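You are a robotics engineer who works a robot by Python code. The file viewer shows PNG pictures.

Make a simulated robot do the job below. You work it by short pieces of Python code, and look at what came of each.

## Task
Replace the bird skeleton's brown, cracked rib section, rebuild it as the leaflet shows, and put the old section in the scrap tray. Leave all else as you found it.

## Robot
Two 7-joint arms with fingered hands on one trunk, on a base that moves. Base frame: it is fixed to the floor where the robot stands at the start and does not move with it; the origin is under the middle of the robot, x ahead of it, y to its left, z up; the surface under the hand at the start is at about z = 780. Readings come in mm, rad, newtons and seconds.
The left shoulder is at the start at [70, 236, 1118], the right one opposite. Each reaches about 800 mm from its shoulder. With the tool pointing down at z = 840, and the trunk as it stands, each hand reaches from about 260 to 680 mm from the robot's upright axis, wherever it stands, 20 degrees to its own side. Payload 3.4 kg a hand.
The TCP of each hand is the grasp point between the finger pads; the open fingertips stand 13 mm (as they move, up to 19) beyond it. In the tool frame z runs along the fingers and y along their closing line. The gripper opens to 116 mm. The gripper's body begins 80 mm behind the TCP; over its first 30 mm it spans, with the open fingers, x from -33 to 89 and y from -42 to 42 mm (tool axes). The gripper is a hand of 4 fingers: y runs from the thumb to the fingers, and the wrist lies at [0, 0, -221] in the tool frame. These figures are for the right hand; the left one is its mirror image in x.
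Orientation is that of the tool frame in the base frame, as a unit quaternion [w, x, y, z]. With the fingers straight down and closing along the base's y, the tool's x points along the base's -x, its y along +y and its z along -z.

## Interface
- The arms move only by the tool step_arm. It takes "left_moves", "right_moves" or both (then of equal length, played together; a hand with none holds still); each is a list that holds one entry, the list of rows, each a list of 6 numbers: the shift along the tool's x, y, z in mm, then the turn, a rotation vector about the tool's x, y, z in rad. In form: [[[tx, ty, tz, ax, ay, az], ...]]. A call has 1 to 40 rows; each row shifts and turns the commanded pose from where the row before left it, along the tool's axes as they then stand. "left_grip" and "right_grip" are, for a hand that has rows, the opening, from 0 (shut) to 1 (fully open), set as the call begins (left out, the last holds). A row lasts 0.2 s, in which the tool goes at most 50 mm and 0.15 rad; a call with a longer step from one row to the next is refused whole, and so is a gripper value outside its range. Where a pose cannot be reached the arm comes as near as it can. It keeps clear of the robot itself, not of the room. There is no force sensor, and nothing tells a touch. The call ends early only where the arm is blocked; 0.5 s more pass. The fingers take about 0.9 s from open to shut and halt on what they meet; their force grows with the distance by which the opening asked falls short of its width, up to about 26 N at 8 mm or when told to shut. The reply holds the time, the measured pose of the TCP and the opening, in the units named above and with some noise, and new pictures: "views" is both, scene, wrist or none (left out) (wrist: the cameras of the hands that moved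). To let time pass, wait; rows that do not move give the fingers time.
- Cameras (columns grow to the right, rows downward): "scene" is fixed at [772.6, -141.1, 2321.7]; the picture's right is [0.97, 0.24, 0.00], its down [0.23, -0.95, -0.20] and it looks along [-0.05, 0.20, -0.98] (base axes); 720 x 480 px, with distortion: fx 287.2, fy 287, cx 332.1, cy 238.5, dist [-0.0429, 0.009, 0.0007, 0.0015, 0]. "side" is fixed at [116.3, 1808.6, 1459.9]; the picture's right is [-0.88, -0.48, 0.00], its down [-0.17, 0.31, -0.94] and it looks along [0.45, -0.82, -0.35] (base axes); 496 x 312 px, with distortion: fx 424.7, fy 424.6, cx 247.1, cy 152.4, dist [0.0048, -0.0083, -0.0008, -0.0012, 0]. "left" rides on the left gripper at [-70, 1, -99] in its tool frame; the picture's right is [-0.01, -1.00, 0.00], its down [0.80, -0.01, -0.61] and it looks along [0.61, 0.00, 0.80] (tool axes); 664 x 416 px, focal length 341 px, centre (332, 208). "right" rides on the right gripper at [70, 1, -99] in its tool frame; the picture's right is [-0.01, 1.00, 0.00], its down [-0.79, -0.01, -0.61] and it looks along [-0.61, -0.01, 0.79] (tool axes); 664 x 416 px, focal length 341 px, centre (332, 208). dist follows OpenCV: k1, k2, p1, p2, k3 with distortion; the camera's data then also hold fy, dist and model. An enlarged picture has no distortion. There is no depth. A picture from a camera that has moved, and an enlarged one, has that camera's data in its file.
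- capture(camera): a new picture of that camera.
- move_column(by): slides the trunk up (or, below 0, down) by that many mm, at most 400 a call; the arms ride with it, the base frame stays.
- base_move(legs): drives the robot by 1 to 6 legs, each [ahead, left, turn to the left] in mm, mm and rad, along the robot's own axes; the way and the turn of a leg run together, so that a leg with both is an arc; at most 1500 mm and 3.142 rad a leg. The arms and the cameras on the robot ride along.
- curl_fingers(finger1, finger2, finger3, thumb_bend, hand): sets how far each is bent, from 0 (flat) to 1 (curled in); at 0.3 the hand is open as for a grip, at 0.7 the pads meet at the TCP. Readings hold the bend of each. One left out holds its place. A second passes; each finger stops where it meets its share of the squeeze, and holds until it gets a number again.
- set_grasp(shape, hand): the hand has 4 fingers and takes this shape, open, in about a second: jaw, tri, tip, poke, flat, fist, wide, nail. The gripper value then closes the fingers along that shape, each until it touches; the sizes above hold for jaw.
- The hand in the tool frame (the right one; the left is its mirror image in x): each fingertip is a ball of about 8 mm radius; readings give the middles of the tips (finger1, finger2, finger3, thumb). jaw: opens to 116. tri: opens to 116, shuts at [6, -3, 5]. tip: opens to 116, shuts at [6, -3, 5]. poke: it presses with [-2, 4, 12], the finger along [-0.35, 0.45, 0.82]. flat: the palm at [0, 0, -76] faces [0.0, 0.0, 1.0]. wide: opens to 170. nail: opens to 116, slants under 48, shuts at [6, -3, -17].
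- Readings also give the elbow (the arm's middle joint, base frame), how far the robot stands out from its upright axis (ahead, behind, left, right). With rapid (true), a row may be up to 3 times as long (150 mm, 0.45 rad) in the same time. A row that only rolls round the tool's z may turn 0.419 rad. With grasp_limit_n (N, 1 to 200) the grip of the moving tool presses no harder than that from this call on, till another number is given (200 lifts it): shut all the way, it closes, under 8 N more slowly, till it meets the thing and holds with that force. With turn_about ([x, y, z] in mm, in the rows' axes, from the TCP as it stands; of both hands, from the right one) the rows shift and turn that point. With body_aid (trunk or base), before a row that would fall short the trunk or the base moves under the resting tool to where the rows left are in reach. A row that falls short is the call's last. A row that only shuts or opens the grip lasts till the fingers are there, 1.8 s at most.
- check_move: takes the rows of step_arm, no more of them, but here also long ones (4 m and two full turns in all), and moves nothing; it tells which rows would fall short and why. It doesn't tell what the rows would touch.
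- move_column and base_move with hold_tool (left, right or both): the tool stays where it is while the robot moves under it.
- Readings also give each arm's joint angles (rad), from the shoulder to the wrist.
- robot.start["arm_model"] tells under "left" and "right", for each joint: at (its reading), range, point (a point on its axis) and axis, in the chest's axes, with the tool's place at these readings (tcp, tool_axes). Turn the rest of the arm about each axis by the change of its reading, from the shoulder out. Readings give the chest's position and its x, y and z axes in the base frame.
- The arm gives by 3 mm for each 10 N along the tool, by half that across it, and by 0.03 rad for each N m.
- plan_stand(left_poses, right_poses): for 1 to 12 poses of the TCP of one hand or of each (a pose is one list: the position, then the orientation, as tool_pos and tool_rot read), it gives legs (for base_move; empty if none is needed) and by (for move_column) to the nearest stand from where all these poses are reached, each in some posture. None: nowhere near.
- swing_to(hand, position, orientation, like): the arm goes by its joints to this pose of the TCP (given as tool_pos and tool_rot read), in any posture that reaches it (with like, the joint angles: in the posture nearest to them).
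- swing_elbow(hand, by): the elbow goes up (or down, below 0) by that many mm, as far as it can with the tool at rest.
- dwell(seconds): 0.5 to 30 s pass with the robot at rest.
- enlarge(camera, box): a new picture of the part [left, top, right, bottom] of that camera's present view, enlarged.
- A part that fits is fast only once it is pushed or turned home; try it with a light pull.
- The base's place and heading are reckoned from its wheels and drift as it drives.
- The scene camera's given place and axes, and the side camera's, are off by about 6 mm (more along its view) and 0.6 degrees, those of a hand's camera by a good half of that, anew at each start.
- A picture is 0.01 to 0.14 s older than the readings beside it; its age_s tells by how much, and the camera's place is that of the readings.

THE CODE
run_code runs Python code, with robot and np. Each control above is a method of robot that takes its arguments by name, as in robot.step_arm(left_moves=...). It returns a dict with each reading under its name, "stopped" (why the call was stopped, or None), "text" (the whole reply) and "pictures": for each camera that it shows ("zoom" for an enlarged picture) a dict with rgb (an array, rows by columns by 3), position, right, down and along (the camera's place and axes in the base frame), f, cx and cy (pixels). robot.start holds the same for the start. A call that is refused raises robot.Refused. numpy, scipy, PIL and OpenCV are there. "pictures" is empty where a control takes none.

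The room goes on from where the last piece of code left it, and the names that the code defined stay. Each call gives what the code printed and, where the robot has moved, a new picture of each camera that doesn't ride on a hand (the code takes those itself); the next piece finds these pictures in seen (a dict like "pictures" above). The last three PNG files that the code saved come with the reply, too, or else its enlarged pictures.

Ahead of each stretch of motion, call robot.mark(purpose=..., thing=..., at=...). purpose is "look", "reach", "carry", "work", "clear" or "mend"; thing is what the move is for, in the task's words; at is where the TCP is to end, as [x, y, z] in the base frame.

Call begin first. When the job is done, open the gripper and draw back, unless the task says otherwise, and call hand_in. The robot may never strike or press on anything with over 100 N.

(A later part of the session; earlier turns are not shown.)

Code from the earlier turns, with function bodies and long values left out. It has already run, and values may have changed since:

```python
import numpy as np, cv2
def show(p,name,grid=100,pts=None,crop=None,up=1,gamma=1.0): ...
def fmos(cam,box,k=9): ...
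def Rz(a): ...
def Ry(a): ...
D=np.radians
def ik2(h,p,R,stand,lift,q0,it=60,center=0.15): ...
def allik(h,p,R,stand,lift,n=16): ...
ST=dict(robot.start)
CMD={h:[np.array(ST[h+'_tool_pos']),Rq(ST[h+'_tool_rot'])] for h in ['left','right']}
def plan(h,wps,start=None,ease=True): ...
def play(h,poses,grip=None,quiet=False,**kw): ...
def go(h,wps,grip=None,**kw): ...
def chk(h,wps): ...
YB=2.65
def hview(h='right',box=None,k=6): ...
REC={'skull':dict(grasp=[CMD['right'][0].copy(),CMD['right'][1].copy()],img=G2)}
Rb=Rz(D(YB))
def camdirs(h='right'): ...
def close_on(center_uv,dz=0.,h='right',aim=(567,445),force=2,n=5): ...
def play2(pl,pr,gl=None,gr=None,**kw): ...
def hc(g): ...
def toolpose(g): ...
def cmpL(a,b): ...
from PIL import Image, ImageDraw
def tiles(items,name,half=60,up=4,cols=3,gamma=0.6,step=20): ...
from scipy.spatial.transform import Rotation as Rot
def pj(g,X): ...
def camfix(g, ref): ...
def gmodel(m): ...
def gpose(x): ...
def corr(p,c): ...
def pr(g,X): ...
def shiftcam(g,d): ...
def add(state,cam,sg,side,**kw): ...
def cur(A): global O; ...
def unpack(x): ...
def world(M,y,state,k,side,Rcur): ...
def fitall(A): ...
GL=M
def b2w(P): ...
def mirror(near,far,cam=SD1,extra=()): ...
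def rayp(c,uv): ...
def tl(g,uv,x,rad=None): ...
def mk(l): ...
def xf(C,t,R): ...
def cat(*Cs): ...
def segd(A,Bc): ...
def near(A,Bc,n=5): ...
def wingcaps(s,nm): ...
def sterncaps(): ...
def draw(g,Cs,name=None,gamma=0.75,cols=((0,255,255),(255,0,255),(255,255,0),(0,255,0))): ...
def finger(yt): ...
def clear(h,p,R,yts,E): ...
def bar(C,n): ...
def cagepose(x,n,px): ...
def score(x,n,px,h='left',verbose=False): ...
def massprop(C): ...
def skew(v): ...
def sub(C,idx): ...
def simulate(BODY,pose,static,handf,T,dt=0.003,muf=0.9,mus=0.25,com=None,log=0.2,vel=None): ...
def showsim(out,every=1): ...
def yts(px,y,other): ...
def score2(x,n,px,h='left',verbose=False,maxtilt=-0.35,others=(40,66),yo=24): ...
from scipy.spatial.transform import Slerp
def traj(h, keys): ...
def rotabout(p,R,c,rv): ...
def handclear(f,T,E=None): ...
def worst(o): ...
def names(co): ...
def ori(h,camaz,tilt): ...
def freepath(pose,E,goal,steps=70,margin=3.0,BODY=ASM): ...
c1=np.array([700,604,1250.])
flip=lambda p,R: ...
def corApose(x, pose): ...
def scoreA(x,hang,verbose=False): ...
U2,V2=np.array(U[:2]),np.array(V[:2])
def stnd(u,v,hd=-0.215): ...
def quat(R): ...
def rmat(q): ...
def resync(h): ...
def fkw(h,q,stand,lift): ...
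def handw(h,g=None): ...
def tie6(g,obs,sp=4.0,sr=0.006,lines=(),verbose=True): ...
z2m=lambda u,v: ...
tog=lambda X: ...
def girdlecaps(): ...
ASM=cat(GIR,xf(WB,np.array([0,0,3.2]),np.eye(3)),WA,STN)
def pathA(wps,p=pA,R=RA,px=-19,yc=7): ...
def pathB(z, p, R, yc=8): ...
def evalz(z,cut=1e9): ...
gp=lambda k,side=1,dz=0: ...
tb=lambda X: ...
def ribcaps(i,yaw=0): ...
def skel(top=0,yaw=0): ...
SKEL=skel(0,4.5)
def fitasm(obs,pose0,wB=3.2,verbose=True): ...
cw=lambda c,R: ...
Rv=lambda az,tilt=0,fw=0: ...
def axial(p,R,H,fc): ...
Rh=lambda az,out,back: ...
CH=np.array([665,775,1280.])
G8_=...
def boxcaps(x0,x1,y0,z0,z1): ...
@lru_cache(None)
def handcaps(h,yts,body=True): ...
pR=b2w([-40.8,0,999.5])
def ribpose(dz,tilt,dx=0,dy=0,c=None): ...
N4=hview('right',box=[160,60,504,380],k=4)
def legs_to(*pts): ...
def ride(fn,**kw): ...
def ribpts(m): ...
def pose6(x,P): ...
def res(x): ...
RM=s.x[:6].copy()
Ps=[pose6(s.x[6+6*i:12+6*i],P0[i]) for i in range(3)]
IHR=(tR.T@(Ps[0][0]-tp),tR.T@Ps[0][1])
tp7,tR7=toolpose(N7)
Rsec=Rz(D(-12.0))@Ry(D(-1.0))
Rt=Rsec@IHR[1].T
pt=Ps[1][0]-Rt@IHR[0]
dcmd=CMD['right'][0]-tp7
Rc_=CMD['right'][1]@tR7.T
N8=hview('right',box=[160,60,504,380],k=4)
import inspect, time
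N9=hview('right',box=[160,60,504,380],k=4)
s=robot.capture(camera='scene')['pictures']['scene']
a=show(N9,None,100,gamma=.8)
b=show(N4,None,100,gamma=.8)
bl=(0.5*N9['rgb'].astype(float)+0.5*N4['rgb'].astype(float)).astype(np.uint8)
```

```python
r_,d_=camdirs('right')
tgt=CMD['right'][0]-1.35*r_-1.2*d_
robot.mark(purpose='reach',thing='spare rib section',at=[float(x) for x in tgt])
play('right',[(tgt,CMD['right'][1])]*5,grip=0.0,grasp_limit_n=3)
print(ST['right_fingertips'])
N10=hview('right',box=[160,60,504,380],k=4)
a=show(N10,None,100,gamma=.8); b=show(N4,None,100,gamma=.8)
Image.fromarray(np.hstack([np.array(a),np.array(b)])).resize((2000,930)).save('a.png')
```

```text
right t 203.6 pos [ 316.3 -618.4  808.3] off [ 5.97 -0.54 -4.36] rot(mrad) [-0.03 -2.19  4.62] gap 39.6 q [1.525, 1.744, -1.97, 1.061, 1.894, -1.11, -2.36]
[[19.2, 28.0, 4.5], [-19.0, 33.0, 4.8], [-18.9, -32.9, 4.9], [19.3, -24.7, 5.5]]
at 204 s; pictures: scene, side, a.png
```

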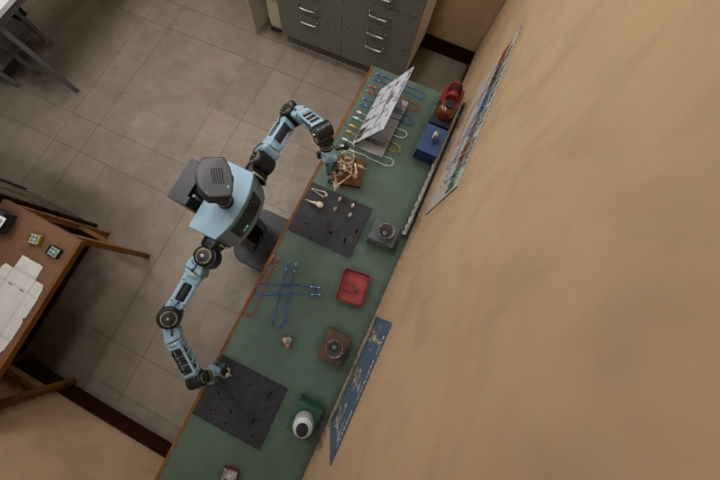

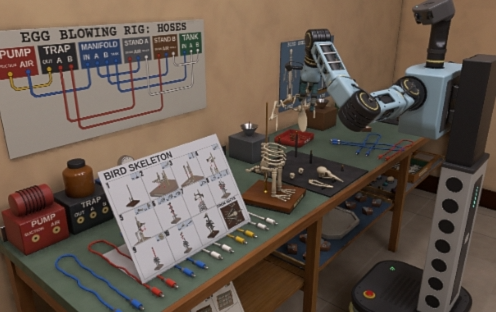

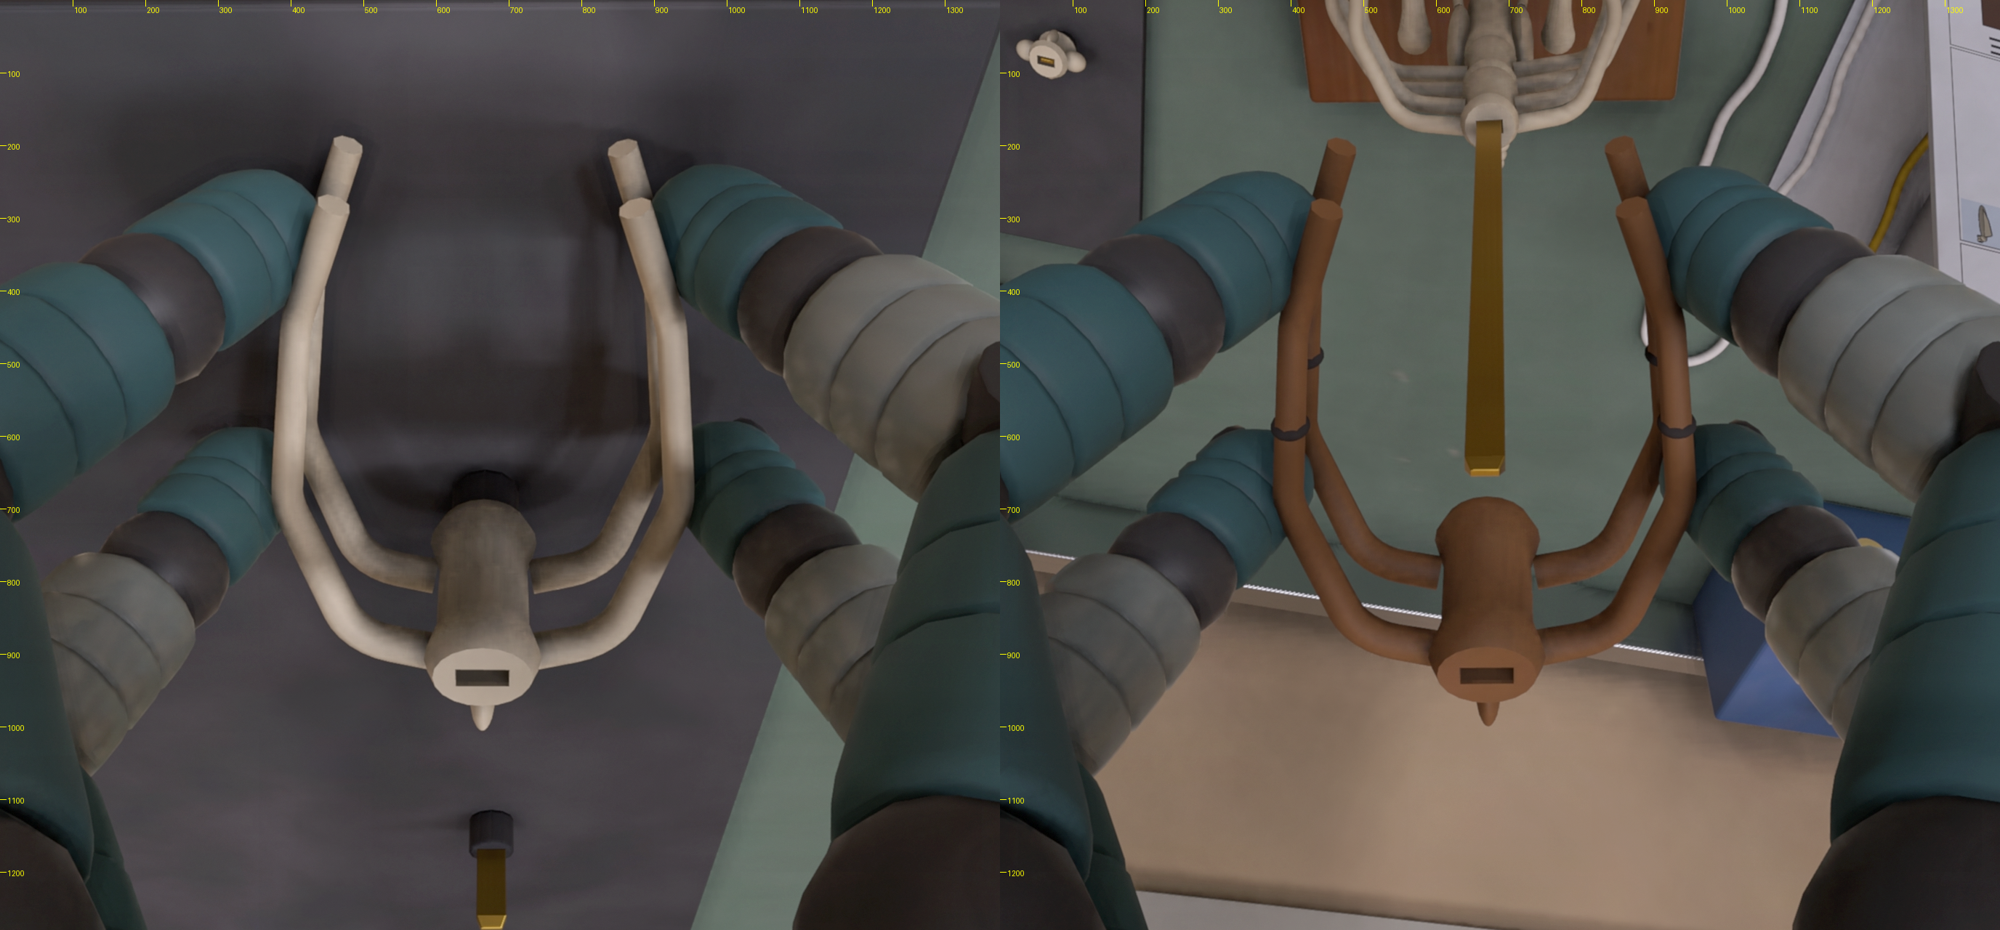

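```python
np.set_printoptions(precision=2,suppress=True,linewidth=160)
print(ASM.keys())
for i in range(len(ASM['r'])): print(ASM['n'][i] if 'n' in ASM else '', ASM['a'][i].round(1),ASM['b'][i].round(1),ASM['r'][i])
print(GL)
print(G8_,CH)
```

```text
dict_keys(['a', 'b', 'r', 'n'])
hub [ 0.  0. -7.] [  0.   0. -13.] 7.8
armB [  0.2   7.5 -11.3] [-11.8  43.  -11.8] 3.1
linkB [-12.   44.  -12.5] [-14.  58. -21.] 3.0
seatB [-14.   60.1 -20. ] [-14.   60.1 -20.1] 6.3
pegB [-14.   60.1 -17. ] [-14.   60.1   1. ] 2.6
corB [-15.9  42.5 -14.8] [-69.4  12.7 -24.1] 3.3
flB [-69.4  12.7 -24.1] [-79.   2. -30.] 2.4
scapB [-10.5  41.  -11. ] [ 16.4  29.4 -17.3] 2.7
hookB [ 16.4  29.4 -17.3] [ 23.9  17.9 -53.9] 2.3
armA [  0.2  -7.5 -11.3] [-11.8 -43.  -11.8] 3.1
linkA [-12.  -44.  -12.5] [-14. -58. -21.] 3.0
seatA [-14.  -60.1 -20. ] [-14.  -60.1 -20.1] 6.3
pegA [-14.  -60.1 -17. ] [-14.  -60.1   1. ] 2.6
corA [-15.9 -42.5 -14.8] [-69.4 -12.7 -24.1] 3.3
flA [-69.4 -12.7 -24.1] [-79.  -2. -30.] 2.4
scapA [-10.5 -41.  -11. ] [ 16.4 -29.4 -17.3] 2.7
hookA [ 16.4 -29.4 -17.3] [ 23.9 -17.9 -53.9] 2.3
seatS [-80.   0. -30.] [-80.    0.  -30.1] 6.3
pegS [-80.   0. -27.] [-80.   0.  -9.] 2.6
whubB [-13.8  60.1  -0.8] [-13.8  60.1  -7.8] 7.6
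headB [-1.  60.1 -2.6] [-1.  60.1 -2.7] 5.2
humB [-1.  60.1 -2.6] [ 25.6  63.9 -77.4] 3.8
ulnaB [ 26.   70.6 -79.5] [-32.4  73.  -40.8] 2.8
radB [ 22.3  70.2 -71. ] [-29.3  73.3 -33.8] 2.0
handB [-32.4  73.  -40.8] [-28.2  73.1 -81.5] 2.8
fingB [-28.2  73.1 -81.5] [ -21.    72.6 -106.5] 2.0
whubA [-13.8 -60.1  -4. ] [-13.8 -60.1 -11. ] 7.6
headA [ -1.  -60.1  -5.8] [ -1.  -60.1  -5.9] 5.2
humA [ -1.  -60.1  -5.8] [ 25.6 -63.9 -80.6] 3.8
ulnaA [ 26.  -70.6 -82.7] [-32.4 -73.  -44. ] 2.8
radA [ 22.3 -70.2 -74.2] [-29.3 -73.3 -37. ] 2.0
handA [-32.4 -73.  -44. ] [-28.2 -73.1 -84.7] 2.8
fingA [-28.2 -73.1 -84.7] [ -21.   -72.6 -109.7] 2.0
shub [-80.   0. -15.] [-80.   0. -21.] 7.6
sball [-91.   -4.  -17.7] [-91.    4.  -17.7] 6.0
keel1 [-92.   0. -25.] [-116.5    0.   -26.7] 1.5
keel2 [-116.5    0.   -26.7] [-107.6    0.   -67.5] 1.5
keel3 [-107.6    0.   -67.5] [ -85.2    0.  -109.4] 1.5
keel4 [-102.    0.  -28.] [-97.   0. -80.] 1.5
plate [-91.   8. -25.] [-86.  12. -65.] 1.8
plate [-86.  12. -65.] [ -84.    3. -108.] 1.8
plate [-91.  -8. -25.] [-86. -12. -65.] 1.8
plate [-86. -12. -65.] [ -84.   -3. -108.] 1.8
{'peg': array([-14.02,  60.06,   3.35]), 'aend': array([-12.73,  47.23, -10.38]), 'cs': array([-15.92,  42.5 , -14.79]), 'ck': array([-69.41,  12.74, -24.07]), 'sk': array([ 16.43,  29.39, -17.29]), 'st': array([ 23.91,  17.94, -53.89]), 'wt': array([-13.64,  60.21,   1.97]), 'HH': array([-1.  , 60.13, -5.8 ]), 'HD': array([ 25.61,  63.85, -80.56]), 'UE': array([ 26.03,  70.56, -82.71]), 'RE': array([ 22.34,  70.2 , -74.17]), 'RW': array([-29.31,  73.32, -37.02]), 'UW': array([-32.44,  73.04, -44.04]), 'HJ': array([-28.22,  73.1 , -84.73]), 'HT': array([ -21.01,   72.62, -109.65]), 'sp': array([-79.89,   0.  ,  -7.06]), 'stop': array([-79.46,   0.  ,  -8.78]), 'SB':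 array([-91.01,   0.  , -17.71]), 'KC': array([-116.54,    0.  ,  -26.66]), 'KL': array([-107.56,    0.  ,  -67.5 ]), 'TIP': array([ -85.17,    0.  , -109.4 ]), 'h': array([0., 0., 0.])}
(array([ 705.15,  778.99, 1272.58]), array([[ 0.16, -0.9 ,  0.4 ],
       [ 0.83, -0.1 , -0.55],
       [ 0.54,  0.42,  0.73]])) [ 665.  775. 1280.]
at 204 s; pictures: none, as the robot has not moved
```

```python
print(massprop(ASM)[:2])
cgl=G8_[1].T@(CH-G8_[0]); print('cgl',cgl)
print(SKEL['n'])
XA=[-0.55,0.55,-14,0,0,1]
for dz in (12,):
  Hh=b2w([0,0,1033.2+dz]); 
  qr,Qr=corApose(XA,(Hh,Rb)); HR=xf(handcaps('right',(7,)*4),qr,Qr); print('right',qr,Qr,near(HR,SKEL,3))
  for out in (0,10,20,30):
    for fw in (10,0,-15):
        Rl=Rb@Rv(-90,out,fw); pl,_=cw(Hh+Rb@cgl,Rl); HL=xf(handcaps('left',yts(-19,6,66)),pl,Rl)
        print(out,fw,near(HL,SKEL,2),near(HL,HR,2),near(HL,xf(ASM,Hh,Rb),3))
```

```text
(np.float64(0.06197819890536384), array([-31.03,  -0.  , -33.15]))
cgl [-5.61 39.76 -8.43]
['rod', 'spine', 'rib0+0', 'rib0+1', 'rib0+2', 'rib0+3', 'rib0-0', 'rib0-1', 'rib0-2', 'rib0-3', 'sp0', 'rib1+0', 'rib1+1', 'rib1+2', 'rib1+3', 'rib1-0', 'rib1-1', 'rib1-2', 'rib1-3', 'sp1', 'rib2+0', 'rib2+1', 'rib2+2', 'rib2+3', 'rib2-0', 'rib2-1', 'rib2-2', 'rib2-3', 'sp2', 'rib3+0', 'rib3+1', 'rib3+2', 'rib3+3', 'rib3-0', 'rib3-1', 'rib3-2', 'rib3-3', 'sp3', 'rib4+0', 'rib4+1', 'rib4+2', 'rib4+3', 'rib4-0', 'rib4-1', 'rib4-2', 'rib4-3', 'sp4', 'rib5+0', 'rib5+1', 'rib5+2', 'rib5+3', 'rib5-0', 'rib5-1', 'rib5-2', 'rib5-3', 'sp5', 'pelvis', 'post', 'tailhub', 'tail', 'taillink', 'femur', 'leg', 'toe', 'femur', 'leg', 'toe']
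right [ 682.24  550.67 1012.99] [[-0.89  0.31  0.35]
 [ 0.44  0.8   0.41]
 [-0.15  0.52 -0.84]] [('tip+x-y', 'rib0-3', -6.8), ('tip-x-y', 'rib0-2', -0.5), ('tip-x-y', 'rib0-1', -0.4)]
0 10 [('cam', 'rod', 10.0), ('bracket', 'rod', 15.6)] [('cam', 'palm', 16.7), ('prox-x-y', 'prox+x+y', 18.1)] [('tip-x-y', 'corB', -8.9), ('tip-x+y', 'scapB', -6.0), ('tip-x-y', 'armB', -5.7)]
0 0 [('cam', 'rod', 0.0), ('bracket', 'rod', 2.9)] [('prox-x-y', 'prox+x+y', 20.2), ('prox-x-y', 'mid+x+y', 21.9)] [('tip-x-y', 'corB', -8.6), ('tip-x+y', 'scapB', -6.1), ('tip-x-y', 'armB', -5.9)]
0 -15 [('cam', 'rod', 7.3), ('bracket', 'rod', 12.4)] [('prox-x-y', 'prox+x+y', 26.3), ('mid-x-y', 'prox+x+y', 27.8)] [('tip-x-y', 'corB', -8.7), ('tip-x+y', 'scapB', -5.9), ('tip-x-y', 'armB', -5.8)]
10 10 [('cam', 'rod', 9.4), ('tip-x-y', 'rib0+1', 16.8)] [('prox-x-y', 'prox+x+y', 23.1), ('mid-x-y', 'prox+x+y', 24.8)] [('tip-x-y', 'corB', -8.4), ('tip-x+y', 'scapB', -7.3), ('tip-x-y', 'armB', -5.5)]
10 0 [('cam', 'rod', -2.1), ('bracket', 'rod', 11.0)] [('prox-x-y', 'prox+x+y', 25.0), ('mid-x-y', 'prox+x+y', 26.6)] [('tip-x-y', 'corB', -7.8), ('tip-x+y', 'scapB', -7.2), ('tip-x-y', 'armB', -5.7)]
10 -15 [('cam', 'rod', 6.4), ('tip-x+y', 'rib0+1', 16.9)] [('prox-x-y', 'prox+x+y', 30.4), ('mid-x-y', 'prox+x+y', 31.1)] [('tip-x-y', 'corB', -7.4), ('tip-x+y', 'scapB', -6.7), ('tip-x-y', 'armB', -5.5)]
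20 10 [('tip-x-y', 'rib0+1', 16.1), ('tip-x-y', 'rib0+0', 17.0)] [('prox-x-y', 'prox+x+y', 28.1), ('mid-x-y', 'prox+x+y', 29.7)] [('tip-x+y', 'scapB', -8.8), ('tip-x-y', 'corB', -7.9), ('tip-x-y', 'armB', -5.4)]
20 0 [('cam', 'rod', 11.3), ('tip-x-y', 'rib0+1', 16.8)] [('prox-x-y', 'prox+x+y', 29.6), ('mid-x-y', 'prox+x+y', 30.8)] [('tip-x+y', 'scapB', -8.3), ('tip-x-y', 'corB', -7.0), ('tip-x-y', 'armB', -5.5)]
20 -15 [('tip-x+y', 'rib0+1', 16.1), ('tip-x+y', 'rib0+0', 16.1)] [('mid-x-y', 'prox+x+y', 33.7), ('prox-x-y', 'prox+x+y', 34.2)] [('tip-x+y', 'scapB', -7.5), ('tip-x-y', 'corB', -6.2), ('tip-x-y', 'armB', -5.3)]
30 10 [('tip-x-y', 'rib0+1', 15.8), ('tip-x-y', 'rib0+0', 16.6)] [('prox-x-y', 'prox+x+y', 33.0), ('mid-x-y', 'prox+x+y', 33.7)] [('tip-x+y', 'scapB', -10.2), ('tip-x-y', 'corB', -7.5), ('tip-x-y', 'armB', -5.4)]
30 0 [('tip-x-y', 'rib0+1', 16.6), ('tip-x+y', 'rib0+0', 16.9)] [('prox-x-y', 'prox+x+y', 33.9), ('mid-x-y', 'prox+x+y', 34.0)] [('tip-x+y', 'scapB', -9.6), ('tip-x-y', 'corB', -6.3), ('tip-x-y', 'armB', -5.5)]
30 -15 [('tip-x+y', 'rib0+0', 15.6), ('tip-x+y', 'rib0+1', 15.6)] [('mid-x-y', 'prox+x+y', 35.6), ('mid-x-y', 'mid+x+y', 36.5)] [('tip-x+y', 'scapB', -8.4), ('tip-x-y', 'armB', -5.2), ('tip-x-y', 'corB', -4.9)]
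at 204 s; pictures: none, as the robot has not moved
```

```python
R0_=Rh(25,6,20); pL0,_=cw(CH,R0_)
YL=yts(-19,6,66)
t0=time.time()
def simL(Rt,c,pose=G8_,T=3.0,Ra=R0_,ca=CH):
    ks=[(0,*cw(ca,Ra),YL),(0.3,*cw(ca,Ra),YL)]
    sl=Slerp([0,1],Rot.from_matrix([Ra,Rt]))
    for f in np.linspace(0,1,9)[1:]:
        s=f*f*(3-2*f); ks.append((0.3+2.0*f,*cw(ca+(c-ca)*s,sl(s).as_matrix()),YL))
    return simulate(ASM,pose,None,traj('left',ks),T,log=0.5)
HG={}
for out,fw in ((20,-10),(10,-15),(20,0)):
    o=simL(Rv(-90,out,fw),CH,T=3.5); print(out,fw); showsim(o[::7]); HG[out,fw]=o[-1]; p,R=o[-1][1:3]; print('cgl',R.T@(CH-p),'yaw of -x',np.degrees(np.arctan2(R[1,0],R[0,0])), time.time()-t0)
```

```text
20 -10
0.0 [ 705.  779. 1273.] up(g) [0.54 0.42 0.73] yawZ -54 armB/tip-x-y:0.02
cgl [ -7.61  29.63 -11.47] yaw of -x -37.355630568121725 2.4736826419830322
10 -15
0.0 [ 705.  779. 1273.] up(g) [0.54 0.42 0.73] yawZ -54 armB/tip-x-y:0.02
cgl [ -8.16  32.8  -11.31] yaw of -x -38.94996566420447 4.382985353469849
20 0
0.0 [ 705.  779. 1273.] up(g) [0.54 0.42 0.73] yawZ -54 armB/tip-x-y:0.02
cgl [ -7.63  29.8  -11.45] yaw of -x -46.806321394374805 6.608116865158081
at 204 s; pictures: none, as the robot has not moved
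```

```python
for k,o in HG.items():
    t,p,R,fc=o; print(k,p,'\n',R,fc); rv=Rot.from_matrix(Rb@R.T).as_rotvec(); print(' level rotvec',np.degrees(rv),np.degrees(np.linalg.norm(rv)))
    q,Q=corApose(XA,(p,R)); print(' right',q,'\n',Q); print(' score',scoreA(XA,(Rv(-90,*k),p,R),True) if np.allclose(c1,CH) else ('c1',c1))
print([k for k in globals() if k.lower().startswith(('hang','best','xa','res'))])
```

```text
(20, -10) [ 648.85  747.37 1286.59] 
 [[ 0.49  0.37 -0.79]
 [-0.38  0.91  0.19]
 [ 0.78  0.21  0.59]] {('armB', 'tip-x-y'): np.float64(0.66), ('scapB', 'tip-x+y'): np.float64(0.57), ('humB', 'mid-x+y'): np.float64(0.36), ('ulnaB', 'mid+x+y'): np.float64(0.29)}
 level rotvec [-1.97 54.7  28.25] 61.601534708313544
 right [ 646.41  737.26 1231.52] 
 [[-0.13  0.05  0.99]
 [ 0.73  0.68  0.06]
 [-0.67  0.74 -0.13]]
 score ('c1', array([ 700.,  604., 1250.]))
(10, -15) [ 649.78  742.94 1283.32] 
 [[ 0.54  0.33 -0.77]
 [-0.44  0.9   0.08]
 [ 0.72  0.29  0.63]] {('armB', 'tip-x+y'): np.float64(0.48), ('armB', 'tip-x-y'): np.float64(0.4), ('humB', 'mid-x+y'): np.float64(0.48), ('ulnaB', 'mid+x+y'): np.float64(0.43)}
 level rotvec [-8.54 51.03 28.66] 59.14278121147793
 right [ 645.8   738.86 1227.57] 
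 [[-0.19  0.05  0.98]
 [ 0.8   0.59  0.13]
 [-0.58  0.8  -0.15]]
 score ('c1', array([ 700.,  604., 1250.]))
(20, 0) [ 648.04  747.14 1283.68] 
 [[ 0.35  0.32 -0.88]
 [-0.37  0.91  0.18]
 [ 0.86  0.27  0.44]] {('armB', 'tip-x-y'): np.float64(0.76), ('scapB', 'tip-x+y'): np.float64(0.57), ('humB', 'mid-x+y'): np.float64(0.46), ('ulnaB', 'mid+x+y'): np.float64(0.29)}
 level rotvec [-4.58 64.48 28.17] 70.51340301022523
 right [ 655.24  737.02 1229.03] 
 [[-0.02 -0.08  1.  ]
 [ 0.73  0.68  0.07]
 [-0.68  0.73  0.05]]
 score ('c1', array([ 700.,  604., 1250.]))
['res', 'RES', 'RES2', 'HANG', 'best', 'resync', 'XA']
at 204 s; pictures: none, as the robot has not moved
```

```python
def hangat(c,az=-90):
    Q=Rz(D(az-25)); return Q@R0_, c+Q@(G8_[0]-CH), Q@G8_[1]
c1=np.array([700.,604,1275])
Rt,ph,Rhg=hangat(c1); print(ph,'\n',Rhg,'\nlevel',np.degrees(Rot.from_matrix(Rb@Rhg.T).as_rotvec()))
s=scoreA(XA,(Rt,ph,Rhg),True); print(s)
qh,Qh=s[2],s[3]
Hs=b2w([0,0,1033.2+12]); Ht=b2w([0,0,1128.8+25])
RlF=Rb@Rv(-90,18,-15)
poses={'ribtop':('right',np.array([682.3,571,1160.]),ori('right',YB+180,-5.4)),'ribseat':('right',pR,ori('right',YB+180,-9)),
 'Rhang':('right',qh,Qh),'Rpre':('right',qh-Qh[:,2]*40,Qh),'Rtop':('right',*corApose(XA,(Ht,Rb))),'Rseat':('right',*corApose(XA,(Hs,Rb))),
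 'Lhang':('left',*cw(c1,Rt)),'Ltop':('left',*cw(Ht+Rb@cgl,RlF)),'Lseat':('left',*cw(Hs+Rb@cgl,RlF))}
for u,v in ((108,690),(108,640)):
    print('stand',u,v)
    for k,(h,p,R) in poses.items():
        print(' ',k,[(o[0].round(1).tolist(),round(o[1],2)) for o in allik(h,p,R,stnd(u,v),180,10)[:3]])
```

```text
[ 686.64  565.93 1267.58] 
 [[ 0.68  0.29 -0.67]
 [-0.49  0.86 -0.13]
 [ 0.54  0.42  0.73]] 
level [-18.83  39.13  28.12]
(np.float64(3.5999082720632827), np.float64(31.21410342598505), array([ 674.24,  571.65, 1213.23]), array([[-0.35,  0.12,  0.93],
       [ 0.86,  0.44,  0.27],
       [-0.37,  0.89, -0.26]]), array([ 665.05,  542.85, 1251.21]), array([[-0.86,  0.35,  0.37],
       [ 0.48,  0.78,  0.39],
       [-0.15,  0.52, -0.84]]), [('tip+x+y', 'corA', 4.1), ('tip-x+y', 'corA', 4.1), ('tip-x+y', 'armA', 5.4), ('tip-x-y', 'corA', 5.8)])
stand 108 690
  ribtop [([1.8, 0.3, -1.6, 1.6, 1.7, -1.6, -0.5], np.float64(0.44)), ([2.0, 0.3, -1.8, 1.6, -1.3, 1.4, 2.7], np.float64(0.35))]
  ribseat [([1.2, 0.3, -1.4, 1.7, 1.1, -1.6, -0.5], np.float64(0.41)), ([1.3, 0.3, -1.6, 1.7, -2.0, 1.5, 2.7], np.float64(0.26))]
  Rhang []
  Rpre []
  Rtop [([-1.0, 2.5, 1.0, 2.1, 1.7, -0.6, 0.0], np.float64(0.03))]
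  Rseat [([0.8, 0.6, -1.0, 2.0, -2.2, 1.3, 2.9], np.float64(0.08))]
  Lhang []
  Ltop [([1.6, 0.7, -1.5, 1.7, -1.2, 1.4, -1.9], np.float64(0.56))]
  Lseat [([1.3, 0.7, -1.5, 1.7, -1.4, 1.3, -1.9], np.float64(0.7)), ([1.3, 0.7, -1.4, 1.7, 1.7, -1.4, 1.2], np.float64(0.64))]
stand 108 640
  ribtop [([1.8, 0.1, -1.6, 1.5, 1.7, -1.6, -0.4], np.float64(0.42)), ([2.0, 0.1, -1.7, 1.5, -1.3, 1.4, 2.7], np.float64(0.33))]
  ribseat [([1.3, 0.1, -1.6, 1.6, 1.2, -1.5, -0.4], np.float64(0.52)), ([1.6, 0.1, -1.8, 1.6, -1.7, 1.3, 2.8], np.float64(0.19))]
  Rhang [([1.3, 0.5, -1.5, 2.4, 0.1, -1.5, 1.0], np.float64(0.11)), ([0.8, 0.3, -1.1, 2.4, -0.1, -1.5, 0.5], np.float64(0.11))]
  Rpre []
  Rtop [([1.4, 0.5, -1.4, 2.0, 1.3, -1.2, 0.1], np.float64(0.52)), ([2.6, 0.0, -2.5, 2.0, 0.1, 0.2, 2.2], np.float64(0.02))]
  Rseat [([1.0, 0.5, -1.2, 1.9, 0.9, -1.2, -0.1], np.float64(0.58)), ([1.6, 0.5, -1.9, 1.9, -2.0, 0.7, -2.9], np.float64(0.1))]
  Lhang [([2.0, 0.6, -1.6, 1.4, -0.9, 1.9, -2.0], np.float64(0.15))]
  Ltop [([1.5, 0.8, -1.4, 1.7, -1.2, 1.5, -2.0], np.float64(0.5)), ([1.4, 0.8, -1.3, 1.7, 1.9, -1.6, 1.2], np.float64(0.45)), ([-1.0, 2.4, 0.9, 1.7, 2.4, -1.2, 1.0], np.float64(0.15))]
  Lseat [([1.3, 0.8, -1.5, 1.7, -1.4, 1.3, -2.0], np.float64(0.67)), ([1.2, 0.8, -1.3, 1.7, 1.7, -1.4, 1.1], np.float64(0.58))]
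at 204 s; pictures: none, as the robot has not moved
```

```python
qR0=np.array([1.4,0.3,-1.5,1.8,0.8,-1.4,0.2]); qL0=np.array([1.9,0.8,-1.6,1.6,-1.1,1.7,-1.6])
def uvp(u,v,z): return np.r_[u*U2+v*V2,z]
out=[]
t0=time.time()
for lift in (180,240):
  for az in (-90,-70,-50,-30):
    for cu in (560,620,680):
      for cv in (700,760,820):
        c=uvp(cu,cv,1275); Rt,ph,Rhg=hangat(c,az); qh,Qh=corApose(XA,(ph,Rhg)); st=stnd(105,690)
        a=ik2('right',qh,Qh,st,lift,qR0,40); b=ik2('right',qh-Qh[:,2]*45,Qh,st,lift,a[0],30); l=ik2('left',*cw(c,Rt),st,lift,qL0,40)
        m=min(a[2],b[2],l[2])-max(a[1],b[1],l[1])/10
        out.append((m,lift,az,cu,cv,a[0].round(1),b[0].round(1),l[0].round(1)))
for o in sorted(out,key=lambda o:-o[0])[:16]: print(round(o[0],2),*o[1:])
print(time.time()-t0)
```

```text
0.63 240 -30 560 700 [ 0.6  0.7 -0.6  1.8  2.  -1.1 -1.4] [ 0.5  0.7 -0.4  1.8  2.  -1.2 -1.4] [ 1.8  0.6 -1.5  1.8 -1.2  1.4 -0.7]
0.6 240 -30 620 700 [ 0.8  0.5 -0.6  1.5  2.  -1.2 -1.5] [ 0.7  0.5 -0.5  1.5  2.  -1.3 -1.5] [ 1.8  0.5 -1.5  1.5 -1.2  1.4 -0.8]
0.58 240 -30 560 760 [ 0.7  0.6 -0.8  1.8  1.9 -1.  -1.3] [ 0.6  0.6 -0.6  1.8  1.9 -1.1 -1.3] [ 1.8  0.8 -1.5  1.9 -1.2  1.4 -0.7]
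0.55 240 -30 620 760 [ 0.8  0.4 -0.7  1.4  1.9 -1.1 -1.5] [ 0.8  0.5 -0.6  1.5  1.9 -1.2 -1.5] [ 1.8  0.7 -1.5  1.6 -1.2  1.5 -0.9]
0.54 240 -30 680 700 [ 1.   0.3 -0.6  1.1  1.9 -1.3 -1.7] [ 0.9  0.4 -0.5  1.1  1.9 -1.4 -1.7] [ 1.8  0.3 -1.6  1.1 -1.2  1.5 -1. ]
0.54 180 -30 560 700 [ 0.8  0.7 -0.6  1.8  2.  -1.1 -1.3] [ 0.7  0.7 -0.4  1.8  2.  -1.2 -1.3] [ 1.9  0.6 -1.5  1.7 -1.1  1.5 -0.7]
0.51 240 -30 680 760 [ 1.   0.2 -0.7  1.   1.9 -1.2 -1.6] [ 1.   0.3 -0.6  1.1  1.9 -1.3 -1.6] [ 1.8  0.5 -1.6  1.2 -1.2  1.5 -1.1]
0.51 240 -30 560 820 [ 0.8  0.4 -0.9  1.7  1.8 -0.9 -1.3] [ 0.7  0.5 -0.7  1.8  1.8 -1.  -1.3] [ 1.8  1.  -1.4  1.9 -1.2  1.5 -0.9]
0.5 180 -30 620 700 [ 0.9  0.5 -0.6  1.5  2.  -1.2 -1.4] [ 0.8  0.6 -0.5  1.5  2.  -1.3 -1.4] [ 1.9  0.4 -1.5  1.4 -1.1  1.5 -0.8]
0.5 240 -30 620 820 [ 0.9  0.3 -0.8  1.4  1.8 -1.  -1.4] [ 0.8  0.4 -0.7  1.4  1.8 -1.1 -1.4] [ 1.8  0.8 -1.5  1.6 -1.2  1.5 -1. ]
0.49 240 -50 620 700 [ 0.7  0.8 -0.8  1.9  1.8 -0.6 -1.1] [ 0.5  0.8 -0.5  2.   1.8 -0.8 -1.1] [ 1.8  0.4 -1.6  1.3 -1.1  1.5 -1.3]
0.48 180 -30 560 760 [ 0.8  0.6 -0.7  1.8  1.9 -1.  -1.2] [ 0.8  0.6 -0.6  1.8  1.9 -1.1 -1.2] [ 1.9  0.7 -1.5  1.8 -1.1  1.5 -0.8]
0.47 240 -30 680 820 [ 1.   0.1 -0.8  0.9  1.9 -1.1 -1.6] [ 1.   0.2 -0.7  1.   1.9 -1.2 -1.6] [ 1.8  0.6 -1.5  1.3 -1.2  1.5 -1.2]
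0.45 180 -30 620 760 [ 0.9  0.4 -0.7  1.5  1.9 -1.1 -1.3] [ 0.9  0.5 -0.6  1.5  1.9 -1.2 -1.3] [ 1.9  0.6 -1.5  1.5 -1.1  1.6 -0.9]
0.45 240 -50 620 760 [ 0.9  0.7 -1.   1.9  1.6 -0.5 -0.9] [ 0.7  0.8 -0.8  2.   1.6 -0.6 -0.9] [ 1.8  0.6 -1.6  1.4 -1.1  1.6 -1.3]
0.43 180 -30 680 700 [ 1.1  0.4 -0.6  1.1  2.  -1.3 -1.5] [ 1.   0.4 -0.5  1.1  2.  -1.4 -1.5] [ 1.9  0.3 -1.5  1.  -1.1  1.6 -1.1]
4.2941999435424805
at 204 s; pictures: none, as the robot has not moved
```

```python
STF=stnd(105,690)
b0=np.array(ST['robot x, y, heading'])
def to_now(p,R,stand,dlift):
    Q=Rz(b0[2]-stand[2]); return np.r_[b0[:2],0]+Q@(np.array(p)-np.r_[stand[:2],0])-[0,0,dlift],Q@R
pT=np.array([682.3,569.3,1157.15]); RT=ori('right',YB+180,-5.4)
pc,Rc=to_now(pT+[-12,-25,40],RT,[STF[0],STF[1],b0[2]],150); print(pc,Rc)
c=CMD['right'][0]
WP=[(c+[0,0,8],None,3),(c+[0,0,26],None,7),(c+[0,0,90],None,20,40),(np.array([c[0]*.45+pc[0]*.55+20,c[1]*.55+pc[1]*.45,985]),None,40,200),(pc,Rc,40)]
chk('right',WP)
q=np.array(ST['right_joint angles'])
for p,R in plan('right',WP)[::3]:
    q,e,m,el=ik2('right',p,R,b0,30,q,12,center=0.03); print(p.round(),q.round(2),round(e,1),round(m,2),el.round())
```

```text
[ 639.88   33.18 1047.15] [[-0.99 -0.05  0.09]
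 [-0.05  1.    0.  ]
 [-0.09  0.   -1.  ]]
29 rows
every row is in reach
right fingertips at the last pose, as now bent (base frame): [[623.0, 60.0, 1039.0], [661.0, 67.0, 1043.0], [664.0, 1.0, 1043.0], [626.0, 7.0, 1039.0]]
[ 310. -618.  816.] [ 1.5   1.77 -1.93  1.1   1.87 -1.12 -2.34] 0.0 0.63 [ 142. -366. 1140.]
[ 310. -618.  829.] [ 1.49  1.79 -1.87  1.12  1.84 -1.16 -2.33] 0.0 0.67 [ 138. -364. 1143.]
[ 310. -618.  865.] [ 1.49  1.83 -1.74  1.16  1.76 -1.27 -2.3 ] 0.0 0.7 [ 128. -361. 1147.]
[ 335. -581.  913.] [ 1.48  1.92 -1.57  1.41  1.67 -1.4  -2.11] 0.0 0.6 [ 108. -351. 1154.]
[ 401. -486.  940.] [ 1.46  1.94 -1.46  1.81  1.63 -1.46 -1.72] 0.0 0.55 [ 103. -349. 1159.]
[ 463. -389.  965.] [ 1.46  1.8  -1.36  2.05  1.62 -1.55 -1.34] 0.0 0.46 [ 137. -364. 1158.]
[ 517. -287.  989.] [ 1.48  1.52 -1.27  2.17  1.62 -1.66 -0.97] 0.0 0.35 [ 210. -380. 1153.]
[ 563. -180. 1010.] [ 1.53  1.14 -1.25  2.14  1.63 -1.75 -0.69] 0.0 0.25 [ 315. -368. 1152.]
[ 603.  -71. 1029.] [ 1.61  0.72 -1.29  1.98  1.63 -1.79 -0.5 ] 0.0 0.22 [ 414. -311. 1165.]
[ 636.   23. 1045.] [ 1.68  0.36 -1.34  1.72  1.63 -1.78 -0.47] 0.0 0.23 [ 472. -235. 1186.]
at 204 s; pictures: scene, side
```

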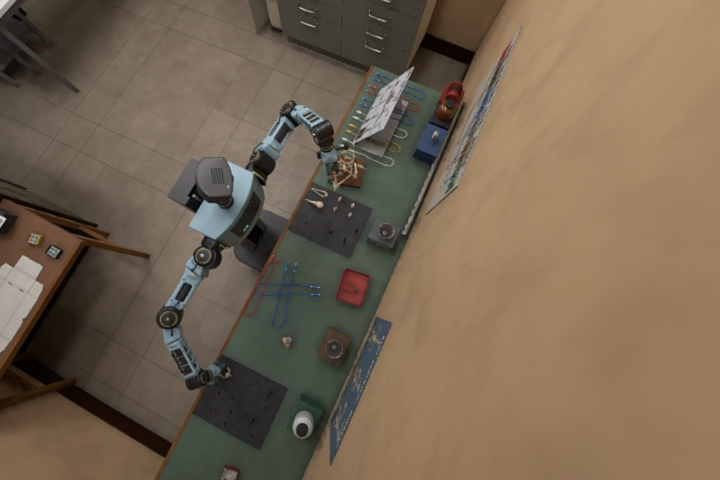

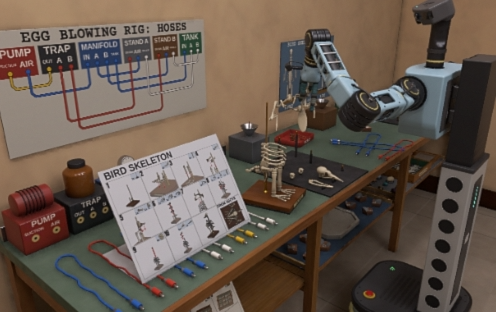

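```python
robot.mark(purpose='carry',thing='spare rib section',at=[float(x) for x in pT])
go('right',WP)
print(ST['right_fingertips'],ST['trunk travel left (down, up)'],ST['left_tool_pos'])
N11=hview('right',box=[160,60,504,380],k=4)
a=show(N11,None,100,gamma=.8); b=show(N4,None,100,gamma=.8)
Image.fromarray(np.hstack([np.array(a),np.array(b)])).resize((2000,930)).save('a.png')
```

```text
right t 210.7 pos [ 642.7   33.  1044.4] off [ 2.82 -0.18 -2.75] rot(mrad) [ 4.15 -1.68 -6.02] gap 38.8 q [1.796, 0.356, -1.457, 1.682, 1.717, -1.684, -0.494]
[[19.1, 25.7, 4.8], [-19.0, 33.0, 4.8], [-19.3, -32.4, 3.5], [19.3, -24.5, 3.3]] [-654.0, 286.0] [648.1, 404.5, 1119.8]
at 211 s; pictures: scene, side, a.png
```

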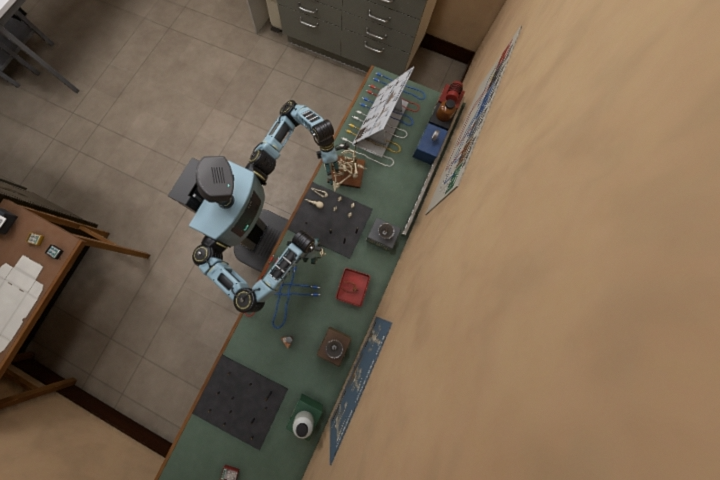

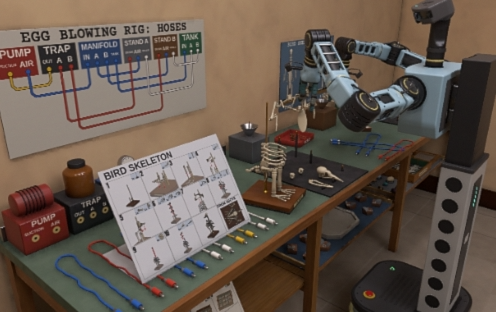

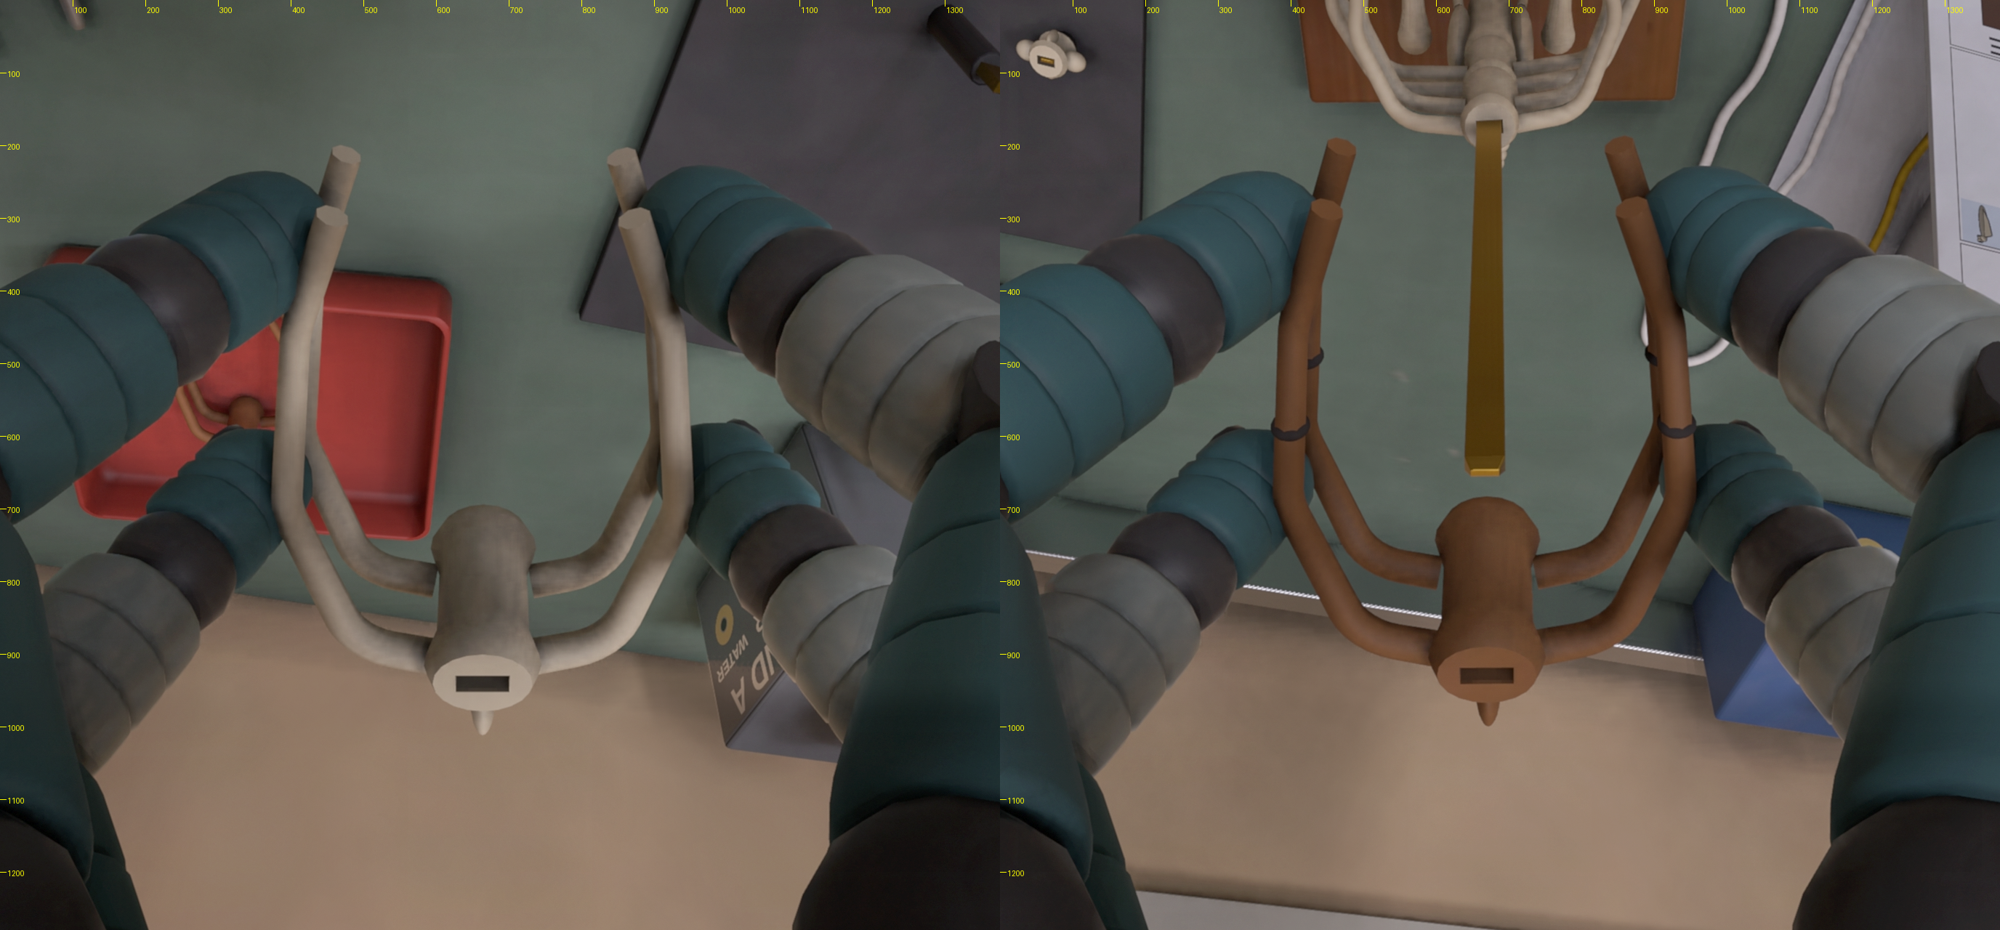

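```python
robot.mark(purpose='carry',thing='spare rib section',at=[float(x) for x in pT])
ride('move_column',by=180)
L=legs_to(STF); L[0][2]=float(-0.2255-ST['robot x, y, heading'][2])*0; print(L)
ride('base_move',legs=L)
print(ST['right_fingertips'],ST['left_fingertips'])
N12=hview('right',box=[0,0,664,416],k=3)
show(N12,'a.png',100,gamma=.8)
W11=fmos('side',[220,20,400,200],k=6); show(W11,'b.png',100,gamma=.8)
```

```text
move_column None 213.7 [214.6  142.4   -0.23] uv 180.6 183.6 [-834.0, 106.0] {'left': array([ 3.9, -1.4,  0. ]), 'right': array([ 3.5, -0.4, -1.2])}
[[-85.38649076105904, 504.85462903280774, 0.0]]
base_move None 224.7 [243.1  648.3   -0.23] uv 104.2 684.5 [-833.0, 107.0] {'left': array([ 3.9, -1.4, -0.6]), 'right': array([ 3.5, -0.4, -1.4])}
[[19.1, 25.7, 4.8], [-19.0, 33.0, 4.8], [-19.3, -32.4, 3.5], [19.3, -24.5, 3.3]] [[-19.5, 7.6, 4.8], [18.6, 65.7, 3.6], [18.6, -66.0, 4.4], [-19.1, -4.6, 4.9]]
at 225 s; pictures: scene, side, a.png, b.png
```

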